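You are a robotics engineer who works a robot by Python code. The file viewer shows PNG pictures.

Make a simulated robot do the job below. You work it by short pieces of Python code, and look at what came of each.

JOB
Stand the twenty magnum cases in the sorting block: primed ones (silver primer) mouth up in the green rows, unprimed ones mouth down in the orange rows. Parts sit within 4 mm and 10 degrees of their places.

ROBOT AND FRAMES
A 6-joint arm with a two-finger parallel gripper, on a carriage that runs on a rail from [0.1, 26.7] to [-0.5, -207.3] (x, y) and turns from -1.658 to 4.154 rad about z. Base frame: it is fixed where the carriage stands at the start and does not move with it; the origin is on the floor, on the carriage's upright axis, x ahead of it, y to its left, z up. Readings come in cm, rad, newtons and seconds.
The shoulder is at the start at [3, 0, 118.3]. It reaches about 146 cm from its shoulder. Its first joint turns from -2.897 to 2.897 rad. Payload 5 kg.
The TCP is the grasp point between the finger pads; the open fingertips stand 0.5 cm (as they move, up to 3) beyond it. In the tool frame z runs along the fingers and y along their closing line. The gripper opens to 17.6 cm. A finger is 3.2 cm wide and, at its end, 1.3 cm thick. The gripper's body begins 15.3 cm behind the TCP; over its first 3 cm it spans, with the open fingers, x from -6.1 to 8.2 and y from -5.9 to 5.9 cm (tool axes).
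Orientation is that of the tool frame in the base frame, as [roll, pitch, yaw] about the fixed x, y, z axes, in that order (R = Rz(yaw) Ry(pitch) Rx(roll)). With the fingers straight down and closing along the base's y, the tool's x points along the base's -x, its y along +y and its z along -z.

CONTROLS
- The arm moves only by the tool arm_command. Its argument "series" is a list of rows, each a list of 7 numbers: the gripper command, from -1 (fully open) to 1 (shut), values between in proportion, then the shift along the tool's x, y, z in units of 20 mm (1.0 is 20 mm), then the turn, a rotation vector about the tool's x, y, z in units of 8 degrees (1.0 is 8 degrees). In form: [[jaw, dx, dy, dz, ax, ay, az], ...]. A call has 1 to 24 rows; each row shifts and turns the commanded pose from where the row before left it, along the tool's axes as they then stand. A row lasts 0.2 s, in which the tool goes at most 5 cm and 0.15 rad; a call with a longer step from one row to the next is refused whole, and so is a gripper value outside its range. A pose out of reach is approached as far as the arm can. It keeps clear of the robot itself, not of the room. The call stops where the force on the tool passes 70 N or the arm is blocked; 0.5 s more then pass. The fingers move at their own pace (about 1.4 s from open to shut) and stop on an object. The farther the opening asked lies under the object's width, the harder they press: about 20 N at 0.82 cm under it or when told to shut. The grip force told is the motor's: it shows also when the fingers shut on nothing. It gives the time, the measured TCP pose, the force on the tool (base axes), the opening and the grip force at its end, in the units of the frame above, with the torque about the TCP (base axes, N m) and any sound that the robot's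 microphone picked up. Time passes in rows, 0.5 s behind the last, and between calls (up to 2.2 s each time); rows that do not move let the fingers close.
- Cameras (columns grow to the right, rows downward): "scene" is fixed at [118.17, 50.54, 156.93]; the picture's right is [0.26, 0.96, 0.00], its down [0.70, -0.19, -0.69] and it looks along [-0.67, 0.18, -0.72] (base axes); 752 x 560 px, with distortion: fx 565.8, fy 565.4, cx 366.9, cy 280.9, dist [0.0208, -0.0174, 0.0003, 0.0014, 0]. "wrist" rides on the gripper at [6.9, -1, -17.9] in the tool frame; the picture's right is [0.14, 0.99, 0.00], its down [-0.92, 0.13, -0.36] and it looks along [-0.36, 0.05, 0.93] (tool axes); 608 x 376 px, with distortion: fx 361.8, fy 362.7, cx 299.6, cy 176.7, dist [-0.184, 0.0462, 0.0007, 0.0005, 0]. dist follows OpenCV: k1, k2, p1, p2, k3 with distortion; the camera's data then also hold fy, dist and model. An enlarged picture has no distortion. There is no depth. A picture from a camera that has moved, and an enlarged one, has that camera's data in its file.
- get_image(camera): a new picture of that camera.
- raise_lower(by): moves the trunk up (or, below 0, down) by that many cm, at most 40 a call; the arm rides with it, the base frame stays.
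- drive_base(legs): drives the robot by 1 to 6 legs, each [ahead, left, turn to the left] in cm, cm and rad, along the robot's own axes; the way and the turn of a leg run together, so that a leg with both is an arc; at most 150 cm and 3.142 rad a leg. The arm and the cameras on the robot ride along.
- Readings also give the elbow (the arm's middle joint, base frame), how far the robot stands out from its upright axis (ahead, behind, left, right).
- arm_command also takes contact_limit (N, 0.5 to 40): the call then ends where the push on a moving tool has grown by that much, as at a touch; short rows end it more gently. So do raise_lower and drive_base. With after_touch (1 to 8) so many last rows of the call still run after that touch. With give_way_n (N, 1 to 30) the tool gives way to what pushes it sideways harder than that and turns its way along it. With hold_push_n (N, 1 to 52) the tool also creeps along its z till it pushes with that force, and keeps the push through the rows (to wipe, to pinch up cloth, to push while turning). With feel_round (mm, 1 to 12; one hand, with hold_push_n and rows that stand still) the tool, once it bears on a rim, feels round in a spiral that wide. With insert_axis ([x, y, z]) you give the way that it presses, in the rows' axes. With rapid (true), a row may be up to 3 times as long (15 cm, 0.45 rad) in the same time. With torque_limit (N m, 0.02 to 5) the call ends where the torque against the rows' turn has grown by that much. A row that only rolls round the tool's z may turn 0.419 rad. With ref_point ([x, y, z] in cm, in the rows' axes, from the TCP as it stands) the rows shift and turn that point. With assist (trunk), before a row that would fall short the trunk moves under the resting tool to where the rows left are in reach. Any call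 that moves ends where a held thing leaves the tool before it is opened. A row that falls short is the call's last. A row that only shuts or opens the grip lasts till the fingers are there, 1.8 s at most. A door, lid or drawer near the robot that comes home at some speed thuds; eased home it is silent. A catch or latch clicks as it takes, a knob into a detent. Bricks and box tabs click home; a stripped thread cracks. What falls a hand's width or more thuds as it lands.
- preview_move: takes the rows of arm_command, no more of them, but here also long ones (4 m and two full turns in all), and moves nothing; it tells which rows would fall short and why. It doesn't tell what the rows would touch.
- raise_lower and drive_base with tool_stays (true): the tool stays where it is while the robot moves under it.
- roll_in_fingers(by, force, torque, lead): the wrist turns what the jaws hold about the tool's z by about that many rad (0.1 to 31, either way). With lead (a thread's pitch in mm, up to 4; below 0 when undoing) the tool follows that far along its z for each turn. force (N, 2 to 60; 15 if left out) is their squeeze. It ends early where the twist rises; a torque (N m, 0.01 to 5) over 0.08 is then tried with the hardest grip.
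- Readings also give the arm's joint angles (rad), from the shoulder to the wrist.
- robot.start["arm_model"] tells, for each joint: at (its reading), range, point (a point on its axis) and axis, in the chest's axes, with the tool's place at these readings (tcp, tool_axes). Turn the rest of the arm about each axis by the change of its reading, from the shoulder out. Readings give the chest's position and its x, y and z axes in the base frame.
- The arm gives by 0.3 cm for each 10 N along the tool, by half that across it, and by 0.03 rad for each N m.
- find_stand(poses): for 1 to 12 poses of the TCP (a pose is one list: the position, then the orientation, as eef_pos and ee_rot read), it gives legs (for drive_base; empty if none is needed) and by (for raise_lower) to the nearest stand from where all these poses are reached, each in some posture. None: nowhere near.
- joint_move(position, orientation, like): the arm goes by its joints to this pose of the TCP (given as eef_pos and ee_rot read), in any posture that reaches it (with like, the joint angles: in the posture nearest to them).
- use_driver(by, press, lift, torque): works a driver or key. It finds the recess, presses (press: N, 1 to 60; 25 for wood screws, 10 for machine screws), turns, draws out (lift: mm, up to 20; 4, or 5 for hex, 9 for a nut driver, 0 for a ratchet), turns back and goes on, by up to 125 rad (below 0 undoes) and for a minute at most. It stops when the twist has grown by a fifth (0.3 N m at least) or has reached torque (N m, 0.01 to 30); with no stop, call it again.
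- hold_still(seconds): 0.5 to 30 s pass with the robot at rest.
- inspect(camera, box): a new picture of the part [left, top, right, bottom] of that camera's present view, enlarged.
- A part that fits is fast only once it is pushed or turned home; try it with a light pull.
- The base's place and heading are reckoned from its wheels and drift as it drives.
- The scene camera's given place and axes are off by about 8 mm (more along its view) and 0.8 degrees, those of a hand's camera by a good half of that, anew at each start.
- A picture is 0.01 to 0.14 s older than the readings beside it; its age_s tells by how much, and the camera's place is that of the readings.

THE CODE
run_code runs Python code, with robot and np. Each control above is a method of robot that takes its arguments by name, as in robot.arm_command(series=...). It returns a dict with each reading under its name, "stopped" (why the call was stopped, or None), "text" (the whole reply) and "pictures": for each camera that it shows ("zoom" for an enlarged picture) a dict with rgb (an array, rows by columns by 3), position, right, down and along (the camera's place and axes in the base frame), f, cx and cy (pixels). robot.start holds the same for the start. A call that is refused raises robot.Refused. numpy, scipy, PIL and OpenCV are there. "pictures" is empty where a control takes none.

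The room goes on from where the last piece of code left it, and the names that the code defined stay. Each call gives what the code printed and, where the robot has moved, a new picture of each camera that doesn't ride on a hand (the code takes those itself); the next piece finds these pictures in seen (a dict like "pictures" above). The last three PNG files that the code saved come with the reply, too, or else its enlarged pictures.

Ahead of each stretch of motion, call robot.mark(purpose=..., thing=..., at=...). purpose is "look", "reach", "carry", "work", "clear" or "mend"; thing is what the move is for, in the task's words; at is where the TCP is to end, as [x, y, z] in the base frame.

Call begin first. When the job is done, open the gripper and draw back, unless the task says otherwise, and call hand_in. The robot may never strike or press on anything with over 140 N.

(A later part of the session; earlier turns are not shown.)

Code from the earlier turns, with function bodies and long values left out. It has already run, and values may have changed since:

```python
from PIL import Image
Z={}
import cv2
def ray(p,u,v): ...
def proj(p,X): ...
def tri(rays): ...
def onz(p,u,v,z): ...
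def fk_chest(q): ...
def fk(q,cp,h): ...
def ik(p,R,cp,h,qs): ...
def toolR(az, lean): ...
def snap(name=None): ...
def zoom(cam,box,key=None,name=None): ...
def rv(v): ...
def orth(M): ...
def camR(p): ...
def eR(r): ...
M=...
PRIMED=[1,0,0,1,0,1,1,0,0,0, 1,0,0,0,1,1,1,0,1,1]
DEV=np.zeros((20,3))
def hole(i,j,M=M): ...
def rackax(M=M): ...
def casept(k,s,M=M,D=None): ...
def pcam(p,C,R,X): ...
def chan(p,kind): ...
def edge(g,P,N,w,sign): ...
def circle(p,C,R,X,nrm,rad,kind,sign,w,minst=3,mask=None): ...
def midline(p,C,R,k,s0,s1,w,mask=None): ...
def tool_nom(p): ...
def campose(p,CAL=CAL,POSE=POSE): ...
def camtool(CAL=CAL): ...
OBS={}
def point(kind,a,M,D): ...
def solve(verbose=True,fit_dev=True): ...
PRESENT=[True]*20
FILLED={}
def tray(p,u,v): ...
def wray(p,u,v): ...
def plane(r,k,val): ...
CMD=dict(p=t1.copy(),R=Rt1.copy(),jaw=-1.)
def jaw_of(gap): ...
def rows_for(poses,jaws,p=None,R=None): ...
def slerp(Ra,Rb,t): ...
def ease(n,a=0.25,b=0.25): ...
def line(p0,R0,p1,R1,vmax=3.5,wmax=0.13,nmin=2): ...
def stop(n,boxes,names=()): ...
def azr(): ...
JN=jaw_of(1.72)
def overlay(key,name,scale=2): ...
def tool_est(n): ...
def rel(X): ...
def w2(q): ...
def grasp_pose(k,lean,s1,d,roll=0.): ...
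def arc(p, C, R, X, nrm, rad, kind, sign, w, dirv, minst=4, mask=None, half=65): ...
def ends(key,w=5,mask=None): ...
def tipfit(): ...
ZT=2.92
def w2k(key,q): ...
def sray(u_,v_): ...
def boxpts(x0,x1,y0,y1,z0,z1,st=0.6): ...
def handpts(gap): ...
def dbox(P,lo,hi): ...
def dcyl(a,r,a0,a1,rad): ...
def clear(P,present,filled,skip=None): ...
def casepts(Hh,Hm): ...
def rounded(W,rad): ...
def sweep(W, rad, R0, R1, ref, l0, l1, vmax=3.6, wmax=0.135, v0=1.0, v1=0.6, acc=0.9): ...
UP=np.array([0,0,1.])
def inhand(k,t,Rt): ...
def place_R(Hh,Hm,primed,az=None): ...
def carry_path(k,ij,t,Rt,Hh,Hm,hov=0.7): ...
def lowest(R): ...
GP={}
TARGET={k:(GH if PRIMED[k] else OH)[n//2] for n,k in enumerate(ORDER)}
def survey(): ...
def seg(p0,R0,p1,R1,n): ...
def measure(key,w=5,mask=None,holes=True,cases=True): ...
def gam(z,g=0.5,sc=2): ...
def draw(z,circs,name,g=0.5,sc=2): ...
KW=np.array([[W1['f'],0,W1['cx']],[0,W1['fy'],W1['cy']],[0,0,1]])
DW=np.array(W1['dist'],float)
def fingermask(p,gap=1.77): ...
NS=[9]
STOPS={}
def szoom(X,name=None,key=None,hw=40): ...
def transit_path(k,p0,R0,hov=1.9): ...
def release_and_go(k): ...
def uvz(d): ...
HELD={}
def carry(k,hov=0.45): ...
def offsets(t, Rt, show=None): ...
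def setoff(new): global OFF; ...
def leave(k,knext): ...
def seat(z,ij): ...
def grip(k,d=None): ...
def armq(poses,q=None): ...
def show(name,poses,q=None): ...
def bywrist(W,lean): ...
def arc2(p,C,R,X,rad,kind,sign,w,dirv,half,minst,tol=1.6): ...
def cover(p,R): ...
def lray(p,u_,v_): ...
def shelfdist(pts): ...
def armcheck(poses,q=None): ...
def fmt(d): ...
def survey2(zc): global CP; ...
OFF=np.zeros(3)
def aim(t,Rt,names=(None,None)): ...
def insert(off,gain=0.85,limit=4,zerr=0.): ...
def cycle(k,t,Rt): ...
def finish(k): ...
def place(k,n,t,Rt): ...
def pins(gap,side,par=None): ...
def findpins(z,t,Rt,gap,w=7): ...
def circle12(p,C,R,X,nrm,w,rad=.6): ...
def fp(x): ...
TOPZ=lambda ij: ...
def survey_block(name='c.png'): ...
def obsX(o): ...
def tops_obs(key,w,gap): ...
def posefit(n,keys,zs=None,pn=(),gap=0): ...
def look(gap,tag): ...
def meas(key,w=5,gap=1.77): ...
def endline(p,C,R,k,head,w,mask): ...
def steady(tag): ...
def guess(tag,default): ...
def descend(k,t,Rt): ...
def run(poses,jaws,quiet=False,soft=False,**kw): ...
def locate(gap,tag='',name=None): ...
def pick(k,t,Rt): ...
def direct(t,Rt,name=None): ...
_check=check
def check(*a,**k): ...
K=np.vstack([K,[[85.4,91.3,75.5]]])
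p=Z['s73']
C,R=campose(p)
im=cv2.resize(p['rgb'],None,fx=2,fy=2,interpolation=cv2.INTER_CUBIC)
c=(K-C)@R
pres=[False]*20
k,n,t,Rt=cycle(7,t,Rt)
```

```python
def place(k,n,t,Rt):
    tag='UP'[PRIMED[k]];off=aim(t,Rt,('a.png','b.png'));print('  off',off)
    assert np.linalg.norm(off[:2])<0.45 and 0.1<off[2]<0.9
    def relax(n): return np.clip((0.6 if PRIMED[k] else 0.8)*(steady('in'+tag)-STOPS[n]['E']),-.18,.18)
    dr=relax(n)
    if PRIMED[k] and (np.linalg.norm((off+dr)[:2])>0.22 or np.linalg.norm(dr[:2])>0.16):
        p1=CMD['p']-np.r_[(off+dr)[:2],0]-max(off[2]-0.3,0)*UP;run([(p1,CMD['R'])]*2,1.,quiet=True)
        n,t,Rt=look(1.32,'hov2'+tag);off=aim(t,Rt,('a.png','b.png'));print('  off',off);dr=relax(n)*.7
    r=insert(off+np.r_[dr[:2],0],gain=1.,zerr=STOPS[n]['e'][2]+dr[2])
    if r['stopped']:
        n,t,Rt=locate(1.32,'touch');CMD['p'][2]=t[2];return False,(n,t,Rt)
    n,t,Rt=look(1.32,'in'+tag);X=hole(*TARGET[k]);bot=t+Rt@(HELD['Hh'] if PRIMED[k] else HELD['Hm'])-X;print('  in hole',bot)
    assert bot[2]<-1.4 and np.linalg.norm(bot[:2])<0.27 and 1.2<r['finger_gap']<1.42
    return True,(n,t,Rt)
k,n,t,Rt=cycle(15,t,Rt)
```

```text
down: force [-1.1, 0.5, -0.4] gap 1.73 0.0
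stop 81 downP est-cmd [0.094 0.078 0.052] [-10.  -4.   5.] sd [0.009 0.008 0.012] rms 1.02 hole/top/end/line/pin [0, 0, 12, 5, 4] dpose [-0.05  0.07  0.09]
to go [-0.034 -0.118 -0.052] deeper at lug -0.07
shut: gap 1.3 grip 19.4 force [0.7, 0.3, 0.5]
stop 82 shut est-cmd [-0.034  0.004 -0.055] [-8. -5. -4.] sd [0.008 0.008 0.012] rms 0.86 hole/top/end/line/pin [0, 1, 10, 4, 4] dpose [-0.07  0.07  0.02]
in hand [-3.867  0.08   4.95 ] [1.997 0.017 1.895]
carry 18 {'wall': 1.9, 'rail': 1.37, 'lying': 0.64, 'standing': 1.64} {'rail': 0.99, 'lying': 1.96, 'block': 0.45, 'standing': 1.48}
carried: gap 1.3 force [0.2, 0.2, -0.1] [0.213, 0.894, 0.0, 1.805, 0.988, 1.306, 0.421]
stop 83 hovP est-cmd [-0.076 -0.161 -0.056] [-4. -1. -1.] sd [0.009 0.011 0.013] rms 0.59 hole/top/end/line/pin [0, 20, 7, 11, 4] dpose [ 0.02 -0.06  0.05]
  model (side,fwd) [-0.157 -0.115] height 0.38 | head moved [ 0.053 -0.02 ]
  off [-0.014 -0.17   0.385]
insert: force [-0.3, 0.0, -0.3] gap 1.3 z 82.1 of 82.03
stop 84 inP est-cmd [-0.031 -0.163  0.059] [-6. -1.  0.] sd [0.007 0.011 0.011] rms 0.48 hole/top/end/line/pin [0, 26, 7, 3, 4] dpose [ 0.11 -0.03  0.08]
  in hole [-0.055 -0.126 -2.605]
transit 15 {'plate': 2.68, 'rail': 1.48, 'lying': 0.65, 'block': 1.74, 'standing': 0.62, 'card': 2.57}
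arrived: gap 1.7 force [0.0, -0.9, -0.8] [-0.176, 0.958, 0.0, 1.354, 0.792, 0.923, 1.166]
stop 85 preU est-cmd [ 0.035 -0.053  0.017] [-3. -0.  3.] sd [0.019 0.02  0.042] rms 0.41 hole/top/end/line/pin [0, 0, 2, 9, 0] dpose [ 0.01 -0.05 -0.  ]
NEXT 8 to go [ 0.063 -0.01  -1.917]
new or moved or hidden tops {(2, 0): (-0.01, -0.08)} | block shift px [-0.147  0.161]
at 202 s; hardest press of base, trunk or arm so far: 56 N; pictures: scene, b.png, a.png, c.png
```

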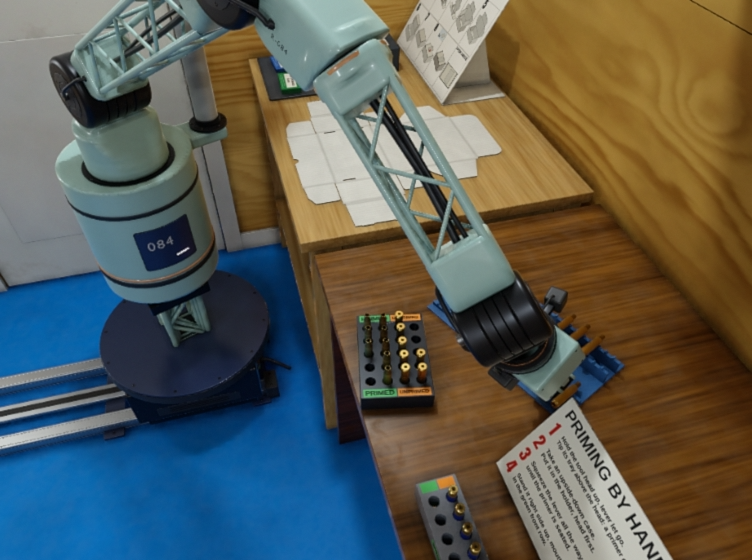

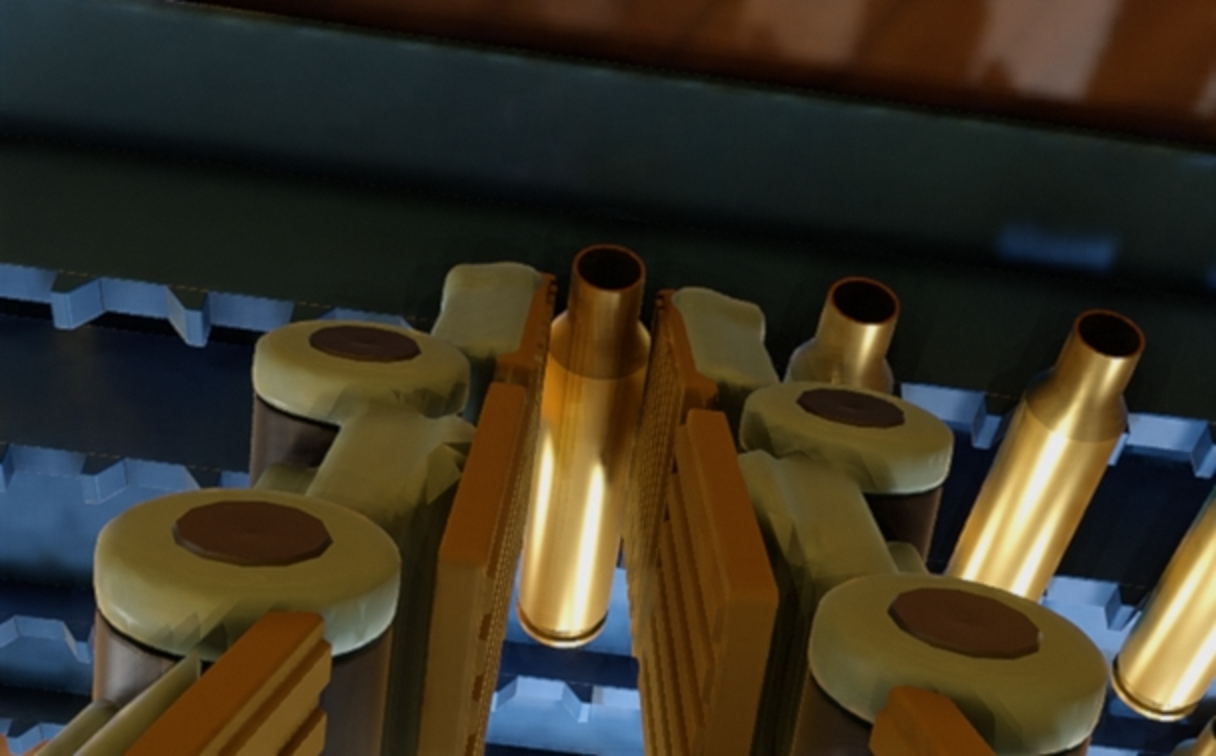

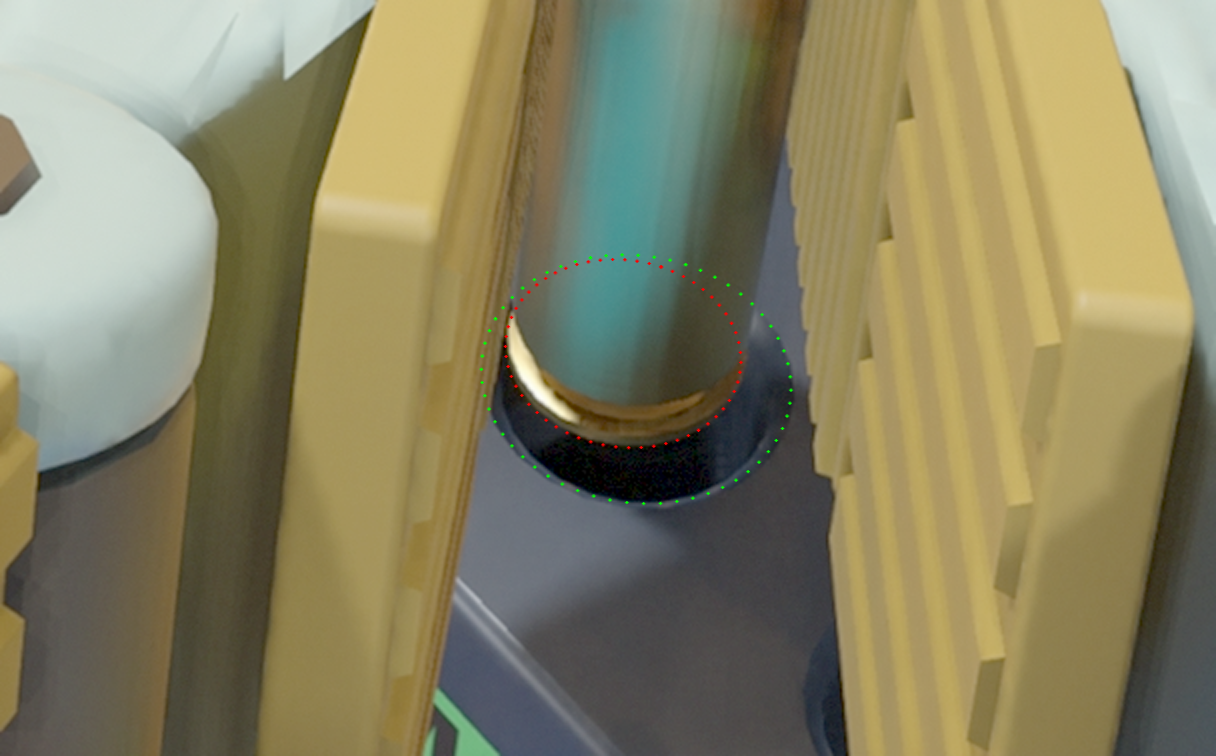

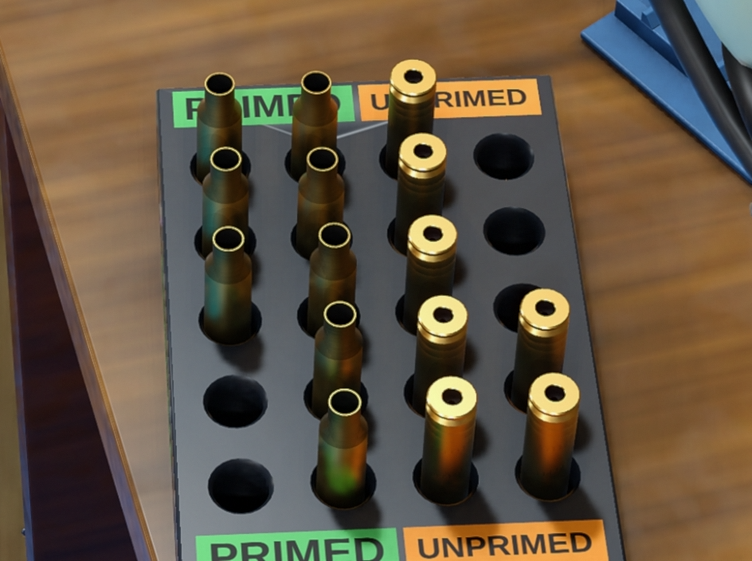

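```python
def grip(k,d=None):
    n0=NS[0];t0,R0=tool_est(n0);s0=STOPS[n0]['sd']+0.02
    if d is None: r=run([(CMD['p'],CMD['R'])],1.,quiet=True)
    else:
        u,v=rackax();sh=d[0]*u+d[1]*v+d[2]*UP;p=CMD['p']+sh;r=run([(p,CMD['R'])]*3,[JN,JN,1.],quiet=True);setoff(OFF-sh);t0=t0+sh;s0=s0+0.05
    print('shut: gap',r['finger_gap'],'grip',r['grasp_force'],'force',r['ft_force'])
    assert 1.2<r['finger_gap']<1.42 and r['grasp_force']>15
    PRESENT[k]=False
    n,t,Rt=look(1.32,'shut');s1=STOPS[n]['sd'];w=s0**2/(s0**2+s1**2);t=t0+(t-t0)*w
    Hh,Hm=inhand(k,t,Rt);print('in hand',Hh,Hm);Hh[1]=Hm[1]=0
    HELD.update(k=k,Hh=Hh,Hm=Hm);return t,Rt
k,n,t,Rt=cycle(8,t,Rt)
```

```text
down: force [0.3, 0.4, 0.1] gap 1.7 0.1
stop 86 downU est-cmd [-0.041 -0.06   0.023] [-6. -2.  2.] sd [0.019 0.021 0.041] rms 1.27 hole/top/end/line/pin [0, 0, 3, 7, 0] dpose [-0.02  0.    0.02]
to go [ 0.039  0.061 -0.023] deeper at lug 0.03
shut: gap 1.32 grip 19.8 force [-0.4, -0.5, -0.1]
stop 87 shut est-cmd [-0.002 -0.11   0.078] [-5. -3.  3.] sd [0.028 0.025 0.053] rms 0.52 hole/top/end/line/pin [0, 0, 2, 6, 0] dpose [ 0.02 -0.04  0.08]
in hand [-2.659  0.065  1.376] [2.78  0.022 5.137]
carry 17 {'table': 2.81, 'plate': 2.25, 'rail': 1.09, 'lying': 0.67, 'block': 2.68, 'standing': 1.36, 'card': 2.77} {'table': 2.79, 'plate': 2.23, 'rail': 0.98, 'lying': 2.03, 'block': 0.46, 'standing': 1.48}
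carried: gap 1.32 force [0.3, 0.1, 0.1] [-0.651, 0.923, 0.0, 1.616, -0.888, 1.302, 2.581]
stop 88 hovU est-cmd [ 0.067 -0.03  -0.108] [-7. -7.  3.] sd [0.008 0.011 0.01 ] rms 0.64 hole/top/end/line/pin [3, 6, 0, 0, 4] dpose [0.04 0.06 0.07]
  top-hole [ 0.064 -0.016  6.98 ] low-hole [ 0.107 -0.063  0.368] | scene [ 0.048 -0.021  0.   ] wrist top None wrist low None
  off [ 0.123 -0.064  0.368]
insert: force [-0.1, -0.9, 0.4] gap 1.32 z 82.31 of 82.24
stop 89 inU est-cmd [ 0.042 -0.066  0.082] [-3. -4.  3.] sd [0.008 0.012 0.009] rms 0.76 hole/top/end/line/pin [4, 4, 0, 0, 4] dpose [-0.01 -0.05  0.  ]
  in hole [ 0.002 -0.037 -1.836]
transit 13 {'wall': 1.93, 'rail': 1.82, 'lying': 0.76, 'block': 1.78, 'standing': 0.5}
arrived: gap 1.74 force [-0.2, 0.7, 0.1] [-0.651, 1.103, 0.0, 0.895, -0.372, 1.412, 2.274]
stop 90 preP est-cmd [ 0.115 -0.054 -0.049] [-9. -5.  3.] sd [0.009 0.009 0.014] rms 0.97 hole/top/end/line/pin [0, 0, 7, 3, 4] dpose [-0.11  0.06  0.05]
NEXT 16 to go [ 0.096 -0.084 -1.851]
new or moved or hidden tops {(2, 3): (0.06, -0.1)} | block shift px [-0.118  0.514]
at 215 s; hardest press of base, trunk or arm so far: 56 N; pictures: scene, a.png, b.png, c.png
```

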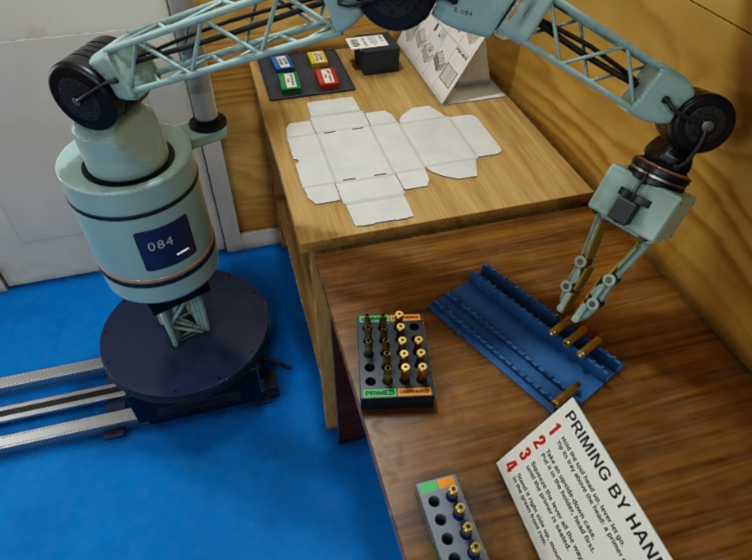

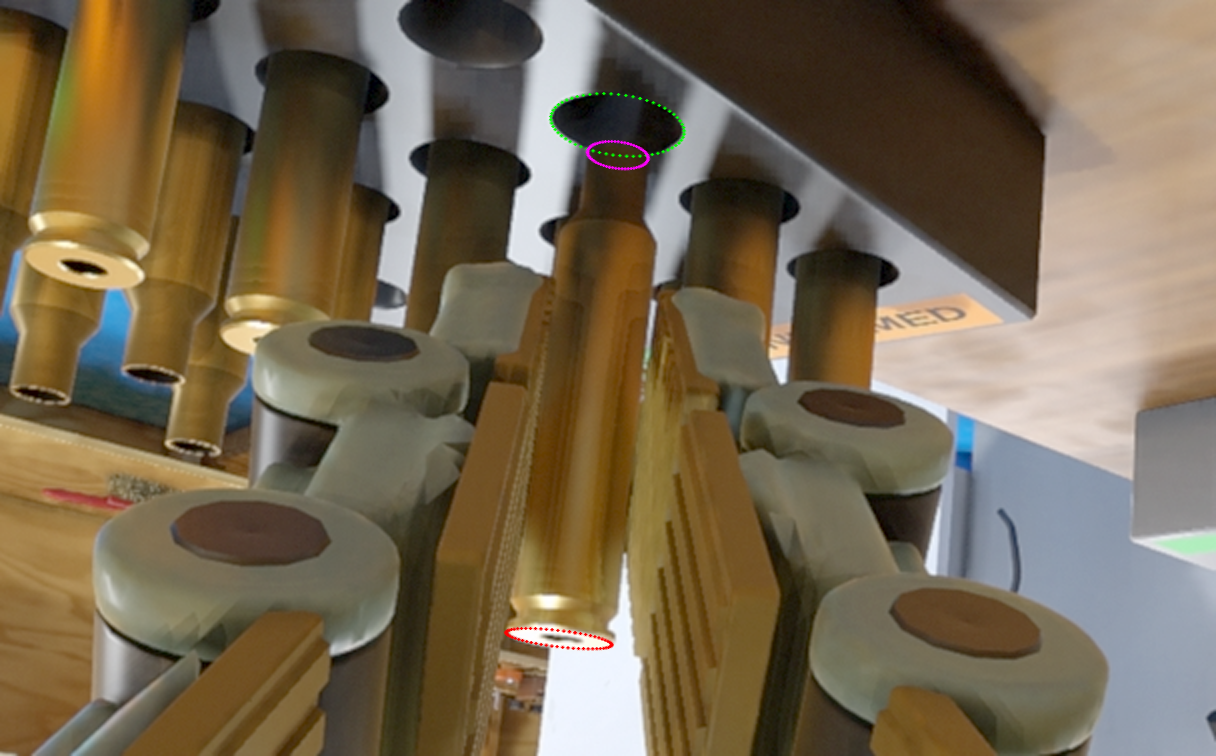

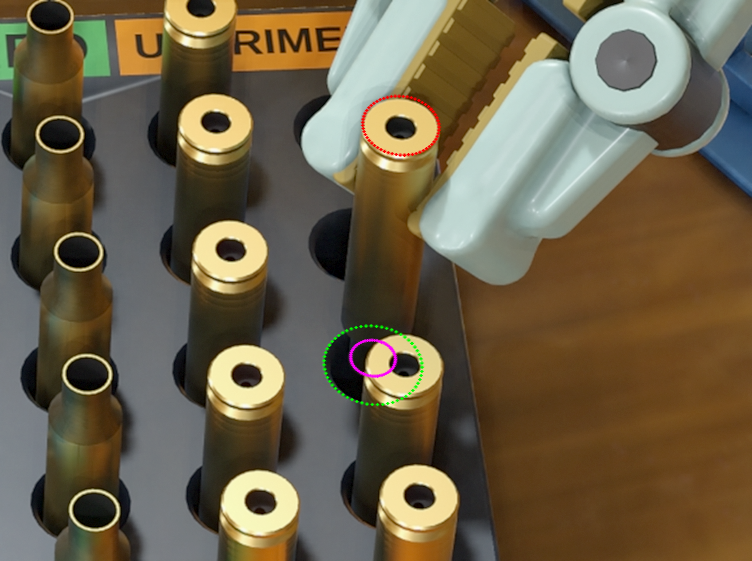

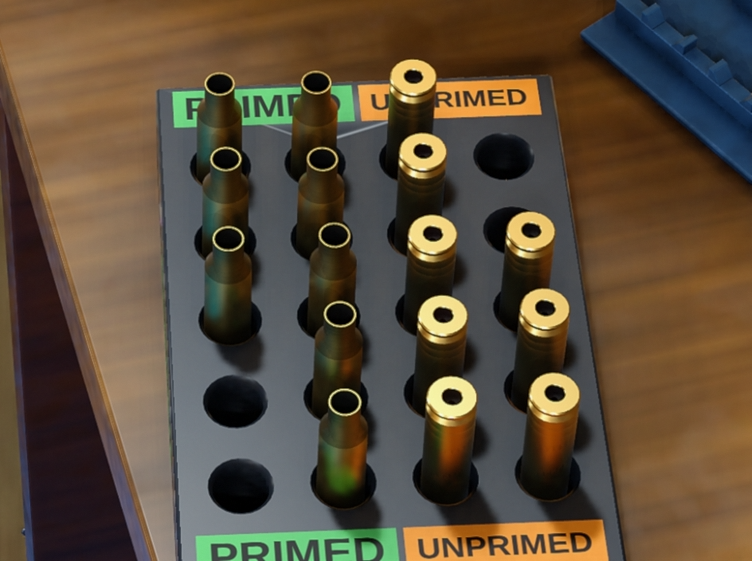

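```python
k,n,t,Rt=cycle(16,t,Rt)
if k is not None:
    OBS.update(STOPS[n]['obs']);overlay('s%d_0'%n,'b.png')
    for k_ in STOPS[n]['keys']: OBS.pop(k_)
```

```text
down: force [0.1, 1.3, -0.6] gap 1.77 0.1
stop 91 downP est-cmd [-0.079 -0.209 -0.07 ] [-7. -4.  2.] sd [0.008 0.008 0.012] rms 1.08 hole/top/end/line/pin [0, 1, 7, 4, 4] dpose [-0.04  0.03  0.17]
to go [0.159 0.157 0.07 ] deeper at lug 0.14
shut: gap 1.32 grip 19.8 force [-0.4, 0.3, 0.3]
stop 92 shut est-cmd [-0.033 -0.035 -0.076] [-9. -4.  2.] sd [0.009 0.009 0.013] rms 0.53 hole/top/end/line/pin [0, 0, 6, 0, 4] dpose [-0.16 -0.02  0.06]
in hand [-3.886  0.055  4.772] [2.079 0.042 1.918]
carry 18 {'wall': 1.82, 'rail': 1.47, 'lying': 0.68, 'standing': 1.58} {'rail': 1.08, 'lying': 1.94, 'block': 0.45, 'standing': 1.48}
carried: gap 1.29 force [0.3, -0.4, -0.7] [0.232, 0.93, 0.0, 1.728, 0.984, 1.365, 0.445]
stop 93 hovP est-cmd [ 0.097 -0.121  0.142] [-1.  0. -4.] sd [0.011 0.011 0.015] rms 0.39 hole/top/end/line/pin [0, 21, 4, 3, 4] dpose [-0.04 -0.07 -0.14]
  model (side,fwd) [ 0.023 -0.159] height 0.59 | head moved [ 0.019 -0.019]
  off [ 0.13  -0.128  0.59 ]
insert: force [-0.3, 0.3, 0.4] gap 1.32 z 81.79 of 81.97
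stop 94 inP est-cmd [ 0.102 -0.242 -0.12 ] [-4. -0. -4.] sd [0.009 0.012 0.012] rms 0.36 hole/top/end/line/pin [0, 23, 3, 1, 4] dpose [-0.05 -0.09 -0.02]
  in hole [ 0.04  -0.204 -2.691]
transit 16 {'rail': 1.5, 'lying': 0.63, 'block': 1.73, 'standing': 0.57}
arrived: gap 1.71 force [-0.2, 0.0, -0.2] [-0.264, 0.937, 0.0, 1.405, 0.935, 0.89, 1.127]
stop 95 preU est-cmd [ 0.015  0.093 -0.196] [-7. -2.  2.] sd [0.018 0.026 0.078] rms 0.64 hole/top/end/line/pin [0, 0, 2, 1, 0] dpose [-0.23 -0.09 -0.  ]
NEXT 17 to go [-0.079 -0.051 -1.704]
new or moved or hidden tops {(3, 0): (0.03, -0.12)} | block shift px [-0.044  0.428]
at 228 s; hardest press of base, trunk or arm so far: 56 N; pictures: scene, a.png, c.png, b.png
```

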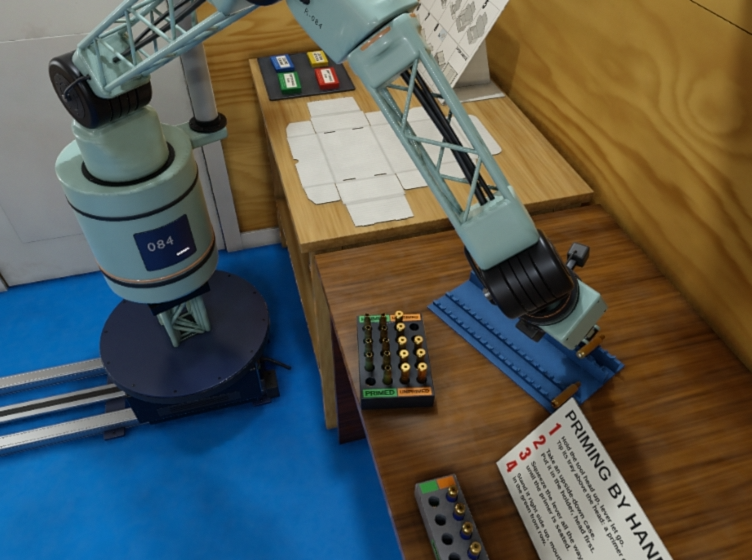

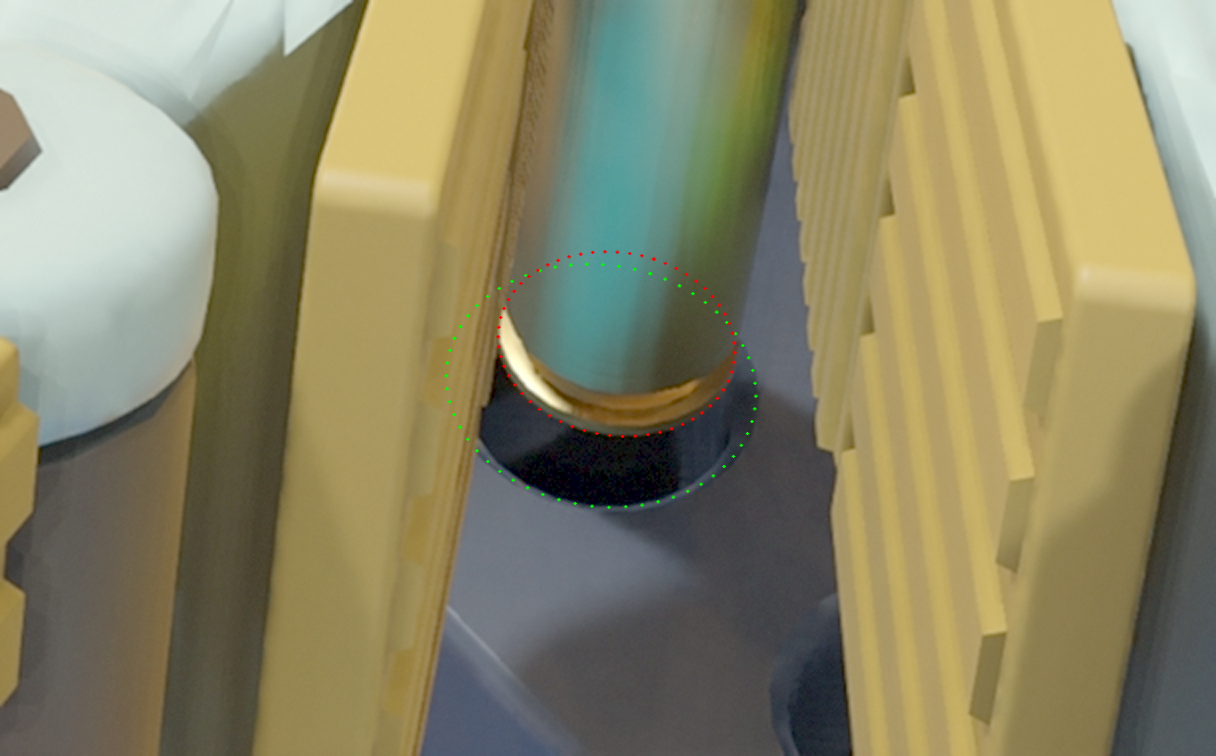

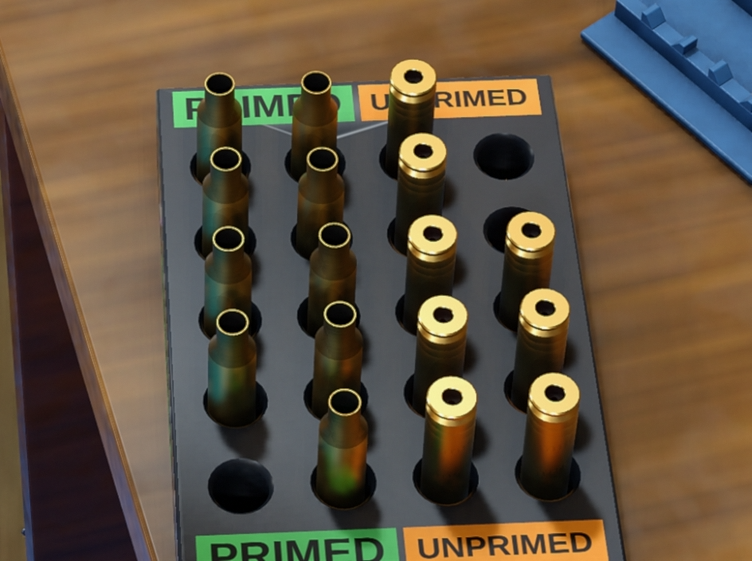

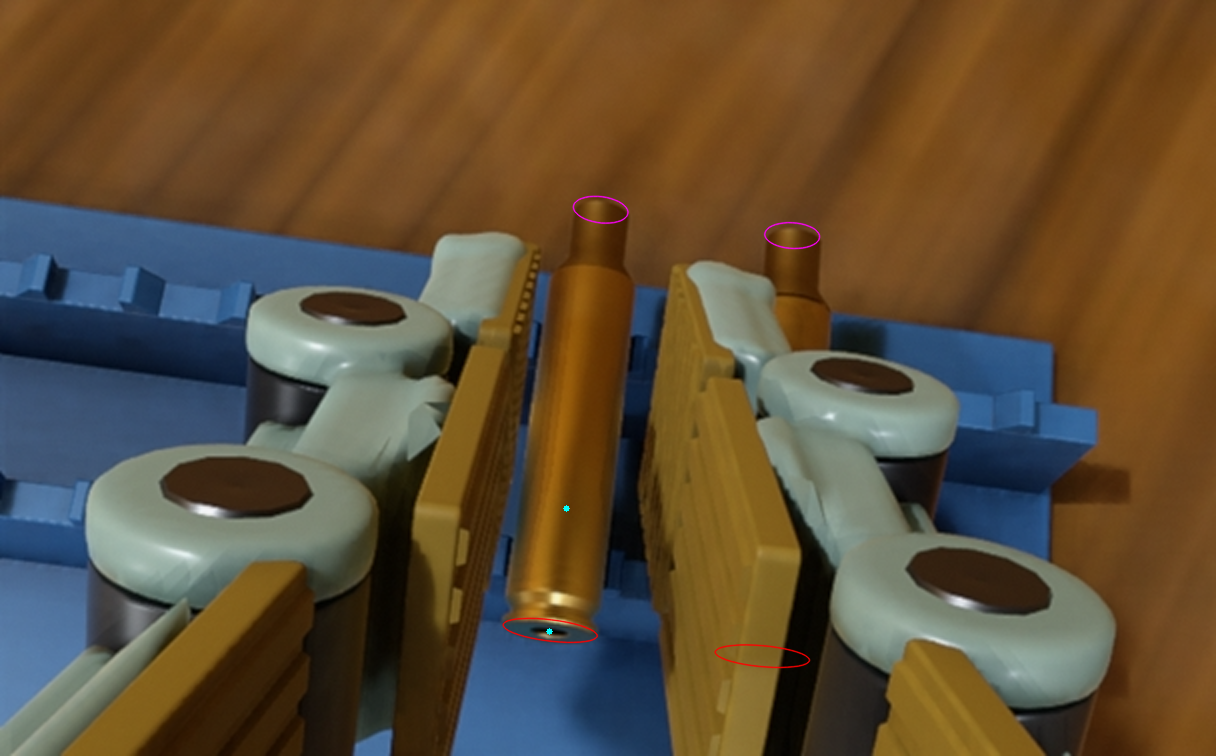

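```python
GP[17]=(-40,1.96,0.70,0)
k,n,t,Rt=cycle(17,t,Rt)
```

```text
down: force [0.8, -0.2, 1.9] gap 1.71 0.1
stop 96 downU est-cmd [ 0.088 -0.159 -0.077] [-4. -1.  1.] sd [0.02  0.027 0.077] rms 0.15 hole/top/end/line/pin [0, 0, 2, 0, 0] dpose [-0.04 -0.03 -0.  ]
to go [ 0.181 -0.017  0.077] deeper at lug 0.27
shut: gap 1.32 grip 19.5 force [-0.3, 0.2, 1.5]
stop 97 shut est-cmd [ 0.178 -0.141 -0.028] [-5. -2.  2.] sd [0.08 0.08 0.08] rms 0.00 hole/top/end/line/pin [0, 0, 0, 0, 0] dpose [0. 0. 0.]
in hand [-2.521 -0.058  1.205] [ 2.566 -0.062  5.43 ]
carry 18 {'rail': 1.23, 'lying': 0.67, 'block': 2.8, 'standing': 1.39} {'rail': 1.12, 'lying': 2.05, 'block': 0.46, 'standing': 1.48}
carried: gap 1.32 force [-0.4, -0.1, -0.1] [-0.661, 0.873, 0.0, 1.663, -0.829, 1.227, 2.564]
stop 98 hovU est-cmd [ 0.102 -0.001 -0.041] [0. 1. 4.] sd [0.01  0.011 0.012] rms 0.32 hole/top/end/line/pin [2, 3, 0, 0, 4] dpose [-0.01  0.05  0.05]
  top-hole [0.112 0.005 7.02 ] low-hole [0.106 0.006 0.407] | scene [ 0.046 -0.067  0.   ] wrist top [ 0.014 -0.009  0.06 ] wrist low None
  off [ 0.13  -0.028  0.407]
insert: force [-0.7, 1.2, -1.1] gap 1.32 z 82.21 of 82.36
stop 99 inU est-cmd [ 0.01  -0.104 -0.031] [-2.  1.  4.] sd [0.011 0.012 0.012] rms 0.32 hole/top/end/line/pin [2, 0, 0, 0, 4] dpose [-0.12  0.04 -0.  ]
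  in hole [-0.034 -0.084 -2.074]
transit 14 {'wall': 1.98, 'rail': 1.87, 'lying': 1.13, 'block': 1.71, 'standing': 0.43}
arrived: gap 1.72 force [0.1, -0.9, -1.5] [-0.6, 1.197, 0.0, 0.653, -0.314, 1.496, 2.169]
stop 100 preP est-cmd [ 0.089  0.039 -0.053] [-6.  2.  2.] sd [0.014 0.014 0.019] rms 1.64 hole/top/end/line/pin [0, 0, 1, 1, 4] dpose [-0.06 -0.05  0.07]
NEXT 18 to go [-0.    -0.097 -1.847]
new or moved or hidden tops {(1, 3): (-0.02, 0.01)} | block shift px [-0.109  0.657]
at 241 s; hardest press of base, trunk or arm so far: 56 N; pictures: scene, a.png, b.png, c.png
```

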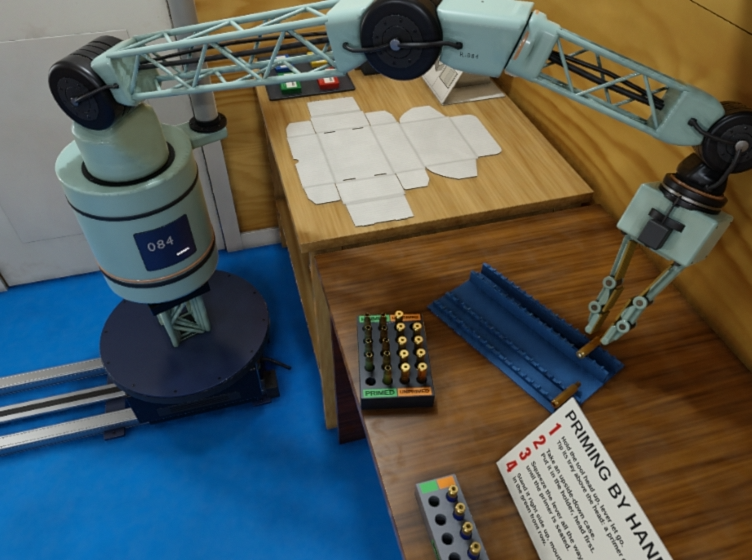

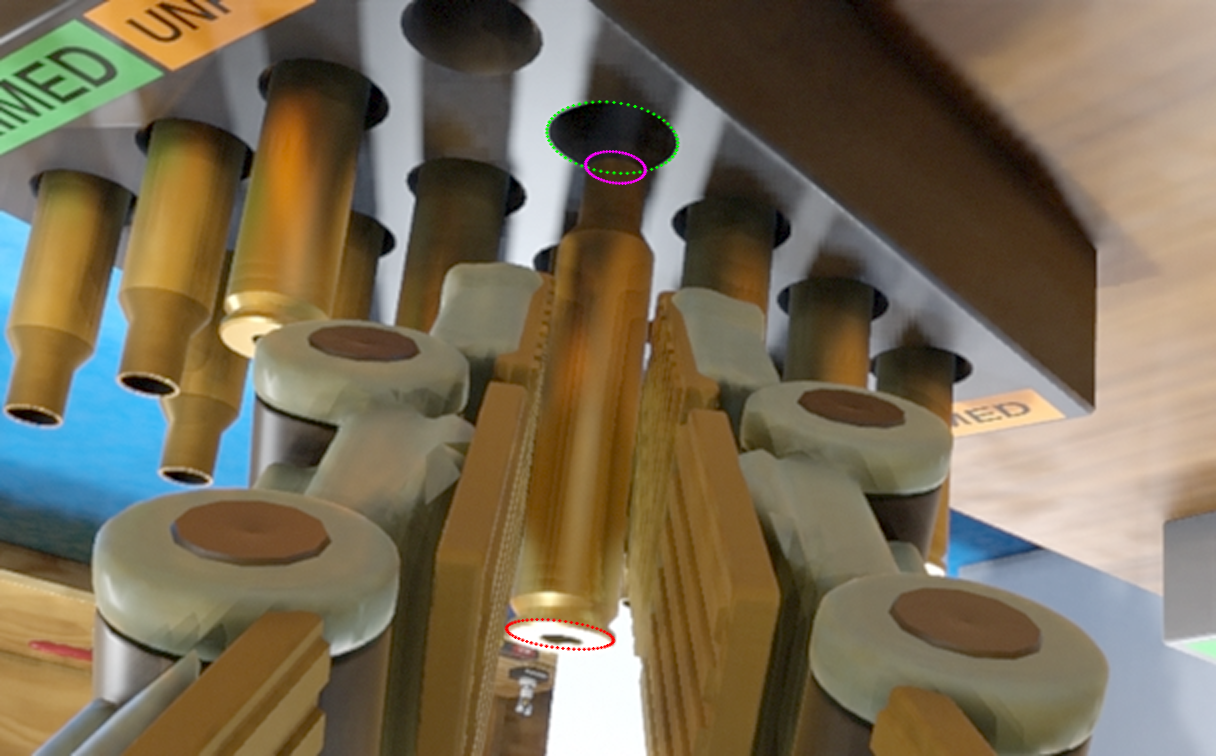

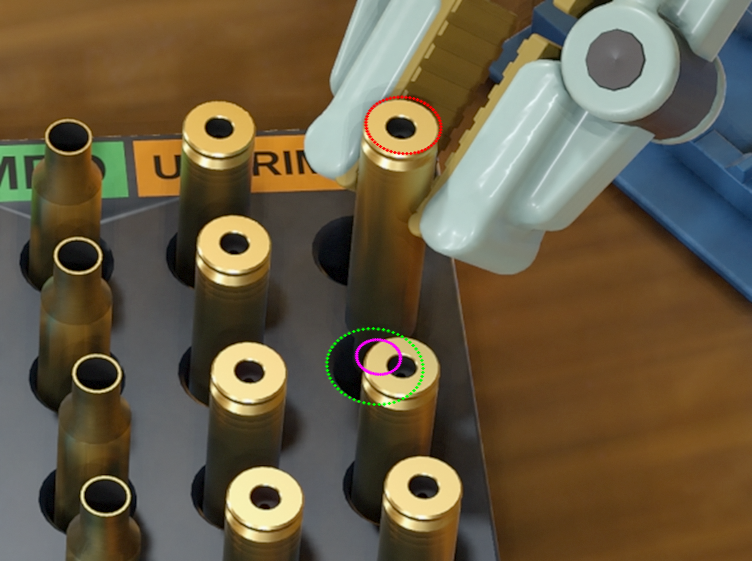

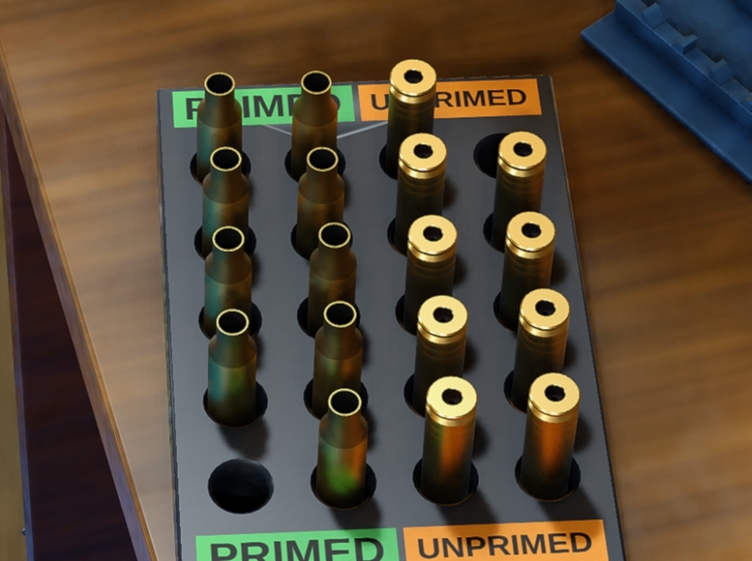

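```python
OBS.update(STOPS[n]['obs']);overlay('s%d_0'%n,'a.png')
for k_ in STOPS[n]['keys']: OBS.pop(k_)
z=zoom('scene',[520,320,640,410],'chk');C,R=campose(z);u,v=rackax()
for kk in (18,9):
    o=circle(z,C,R,casept(kk,0),u,.25,'blue' if PRIMED[kk] else 'lum',-1 if PRIMED[kk] else 1,6);print(kk,None if o is None else uvz(plane(wray(z,*o[0]),2,casept(kk,0)[2])-casept(kk,0)))
overlay('chk','b.png',1)
def upk(k): u,v=rackax();return rv(u*np.radians(GP[k][3]))@UP
def transit_path(k,p0,R0,hov=1.9):
    tg,Rg=grasp_pose(k,*GP[k]);ref=np.array([0,0,ZT]);A=p0+R0@ref;B=tg+hov*upk(k)+Rg@ref
    back=-R0[:,2]*[1,1,0];back/=np.linalg.norm(back);zs=M['bz']+7.0
    A1=np.r_[(A+1.6*back)[:2],zs];B1=B+upk(k)*(max(zs,B[2]+3.5)-B[2])/upk(k)[2]
    return sweep([A,A1,B1,B],[(2.5,3),(3.5,3)],R0,Rg,ref,3.0,1.5 if not GP[k][3] else 5.,v0=1.2,v1=0.4,acc=0.8),tg,Rg
def descend(k,t,Rt):
    tag='down'+'UP'[PRIMED[k]];setoff_=0.7*steady(tag)+0.3*(t-CMD['p']+OFF);assert np.abs(uvz(t-CMD['p'])[:2]).max()<0.45
    tg,Rg=grasp_pose(k,*GP[k]);setoff(setoff_);U=upk(k);h=(CMD['p']-tg)@U;R=CMD['R']
    P=[(tg+(h-0.3)*U,R)]+[(tg+x*U,R) for x in np.linspace(h-0.65,0,5)]
    r=run(P,JN,quiet=True,contact_limit=3);print('down: force',r['ft_force'],'gap',r['finger_gap'],r['grasp_force'])
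    n,t,Rt=look(1.75,tag);d=uvz(tg-t);lean=np.radians(abs(GP[k][0]))
    deep=d[2]+d[0]*np.tan(lean) if PRIMED[k] else (d[2]+d[0]/np.tan(lean))*np.sin(lean)/.707
    print('to go',d,'deeper at lug %.2f'%deep);return d,deep,r
GP[9]=(-31,2.02,0.62,-10)
tg,Rg=grasp_pose(18,*GP[18]);Hh,Hm=inhand(18,tg,Rg);R1=place_R(Hh,Hm,True);pf=hole(4,0)-R1@Hh;pf[2]=M['bz']+0.3-lowest(R1)
T,tg,Rg=transit_path(9,pf,R1);pres=[False]*20;pres[9]=True;fil=dict(FILLED);fil[(4,0)]=18
print('transit',len(T),_check(T,handpts(2.3),pres,fil),fmt(armcheck(T,np.array([.2,.9,0,1.7,1,1.4,.4]))))
print('down',_check([(tg+x*upk(9),Rg) for x in (1.5,1,.5,0)],handpts(1.75),pres,fil))
Hh,Hm=inhand(9,tg,Rg);R1=place_R(Hh,Hm,False);E0=tg+Rg@Hm;E1=hole(0,3)+.45*UP;zs=M['bz']+6
P=sweep([E0,[*E0[:2],zs+.5],[*E1[:2],zs],E1],[(4.5,5),(3,3)],Rg,R1,Hm,1.8,2.0,v1=0.35,acc=0.8);pres[9]=False
print('carry',len(P),_check(P,handpts(1.3),pres,fil,start=(tg,Rg)),_check(P,casepts(Hh,Hm),pres,fil),fmt(armcheck(P,np.array([-.2,1,0,1.3,.8,.9,1.2]))))
pf=hole(0,3)-R1@Hm;pf[2]=M['bz']+0.3-lowest(R1);print('insert %.2f'%(M['bz']-(pf+R1@Hm)[2]),_check([(pf,R1)],handpts(2.3),pres,fil))
```

```text
18 [ 0.004 -0.006  0.   ]
9 [-0.007 -0.004  0.   ]
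transit 15 {'table': 2.89, 'plate': 2.34, 'rail': 1.24, 'lying': 1.06, 'block': 1.8, 'standing': 0.68, 'card': 2.45} fore=29.1 upper=34.7 ik=0.0 j4=1.43 j6=(0.72, 1.48) j7=1.09 wy=75.9 dq=0.11
down {'table': 1.07, 'plate': 0.51, 'rail': 0.19, 'lying': 0.21, 'card': 1.9}
carry 18 {'table': 1.79, 'plate': 1.23, 'rail': 0.52, 'block': 2.29, 'standing': 1.28, 'card': 2.09} {'table': 2.75, 'plate': 2.19, 'rail': 0.93, 'block': 0.46, 'standing': 1.48} fore=12.4 upper=17.8 ik=0.0 j4=1.41 j6=(0.72, 1.37) j7=2.66 wy=101.4 dq=0.21
insert 1.54 {'block': 0.3, 'standing': 0.69}
at 241 s; hardest press of base, trunk or arm so far: 56 N; pictures: a.png, b.png
```

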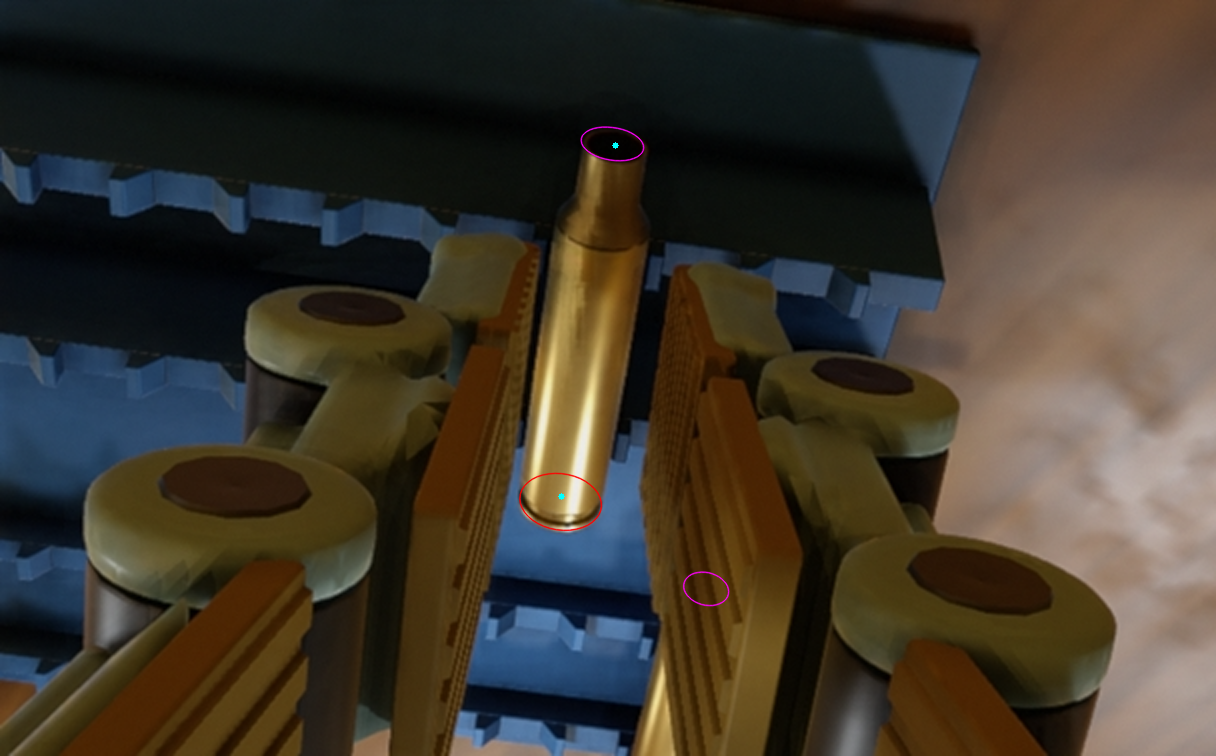

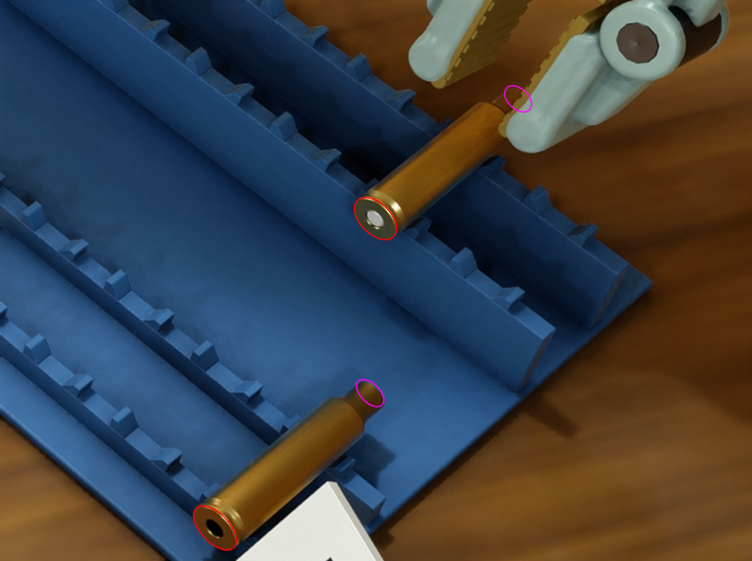

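```python
DEV[18,2]+=0.05
n,t,Rt=locate(1.75,'recheck')
k,n,t,Rt=cycle(18,t,Rt)
if k is not None:
    OBS.update(STOPS[n]['obs']);overlay('s%d_0'%n,'b.png')
    for k_ in STOPS[n]['keys']: OBS.pop(k_)
```

```text
stop 101 recheck est-cmd [ 0.108  0.042 -0.045] [-5.  1.  2.] sd [0.013 0.014 0.019] rms 1.48 hole/top/end/line/pin [0, 0, 1, 1, 4] dpose [-0.05 -0.04  0.08]
down: force [-0.5, -0.2, -0.5] gap 1.72 0.0
stop 102 downP est-cmd [ 0.079 -0.044  0.024] [-4.  0.  1.] sd [0.013 0.014 0.018] rms 1.51 hole/top/end/line/pin [0, 0, 1, 1, 4] dpose [0.01 0.08 0.09]
to go [ 0.073 -0.055 -0.024] deeper at lug 0.00
shut: gap 1.35 grip 19.5 force [-0.7, 0.2, 0.1]
stop 103 shut est-cmd [ 0.078 -0.021 -0.03 ] [-3. -0.  1.] sd [0.039 0.043 0.055] rms 0.36 hole/top/end/line/pin [0, 0, 0, 0, 4] dpose [0.01 0.1  0.06]
in hand [-3.935 -0.066  4.487] [ 2.233 -0.054  2.102]
carry 18 {'wall': 2.01, 'rail': 1.49, 'standing': 1.85} {'rail': 1.07, 'block': 0.45, 'standing': 1.48}
carried: gap 1.35 force [0.0, 0.3, -0.2] [0.253, 0.993, 0.0, 1.641, 0.993, 1.456, 0.456]
stop 104 hovP est-cmd [-0.031 -0.055 -0.153] [-4. -1. -1.] sd [0.013 0.011 0.017] rms 0.44 hole/top/end/line/pin [0, 24, 2, 2, 4] dpose [ 0.01 -0.07  0.01]
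  model (side,fwd) [-0.06  -0.053] height 0.28 | head moved [-0.075 -0.044]
  off [-0.062 -0.154  0.285]
insert: force [0.4, 0.1, -1.7] gap 1.35 z 81.7 of 81.81
stop 105 inP est-cmd [ 0.063 -0.014 -0.048] [-5. -1. -0.] sd [0.012 0.012 0.014] rms 0.42 hole/top/end/line/pin [0, 21, 2, 1, 4] dpose [0.02 0.02 0.05]
  in hole [ 0.114  0.079 -2.505]
transit 15 {'table': 2.89, 'plate': 2.34, 'rail': 1.24, 'lying': 1.06, 'block': 1.8, 'standing': 0.58, 'card': 2.45}
arrived: gap 1.73 force [-0.2, 0.0, 0.0] [-0.204, 0.918, 0.0, 1.428, 0.826, 0.723, 1.056]
stop 106 preU est-cmd [ 0.187 -0.024 -0.135] [-5.  1. -2.] sd [0.072 0.04  0.067] rms 0.82 hole/top/end/line/pin [0, 0, 0, 2, 0] dpose [-0.02  0.02  0.06]
NEXT 9 to go [ 0.097  0.168 -1.736]
new or moved or hidden tops {(4, 0): (0.11, -0.02)} | block shift px None
at 254 s; hardest press of base, trunk or arm so far: 56 N; pictures: scene, a.png, c.png, b.png
```

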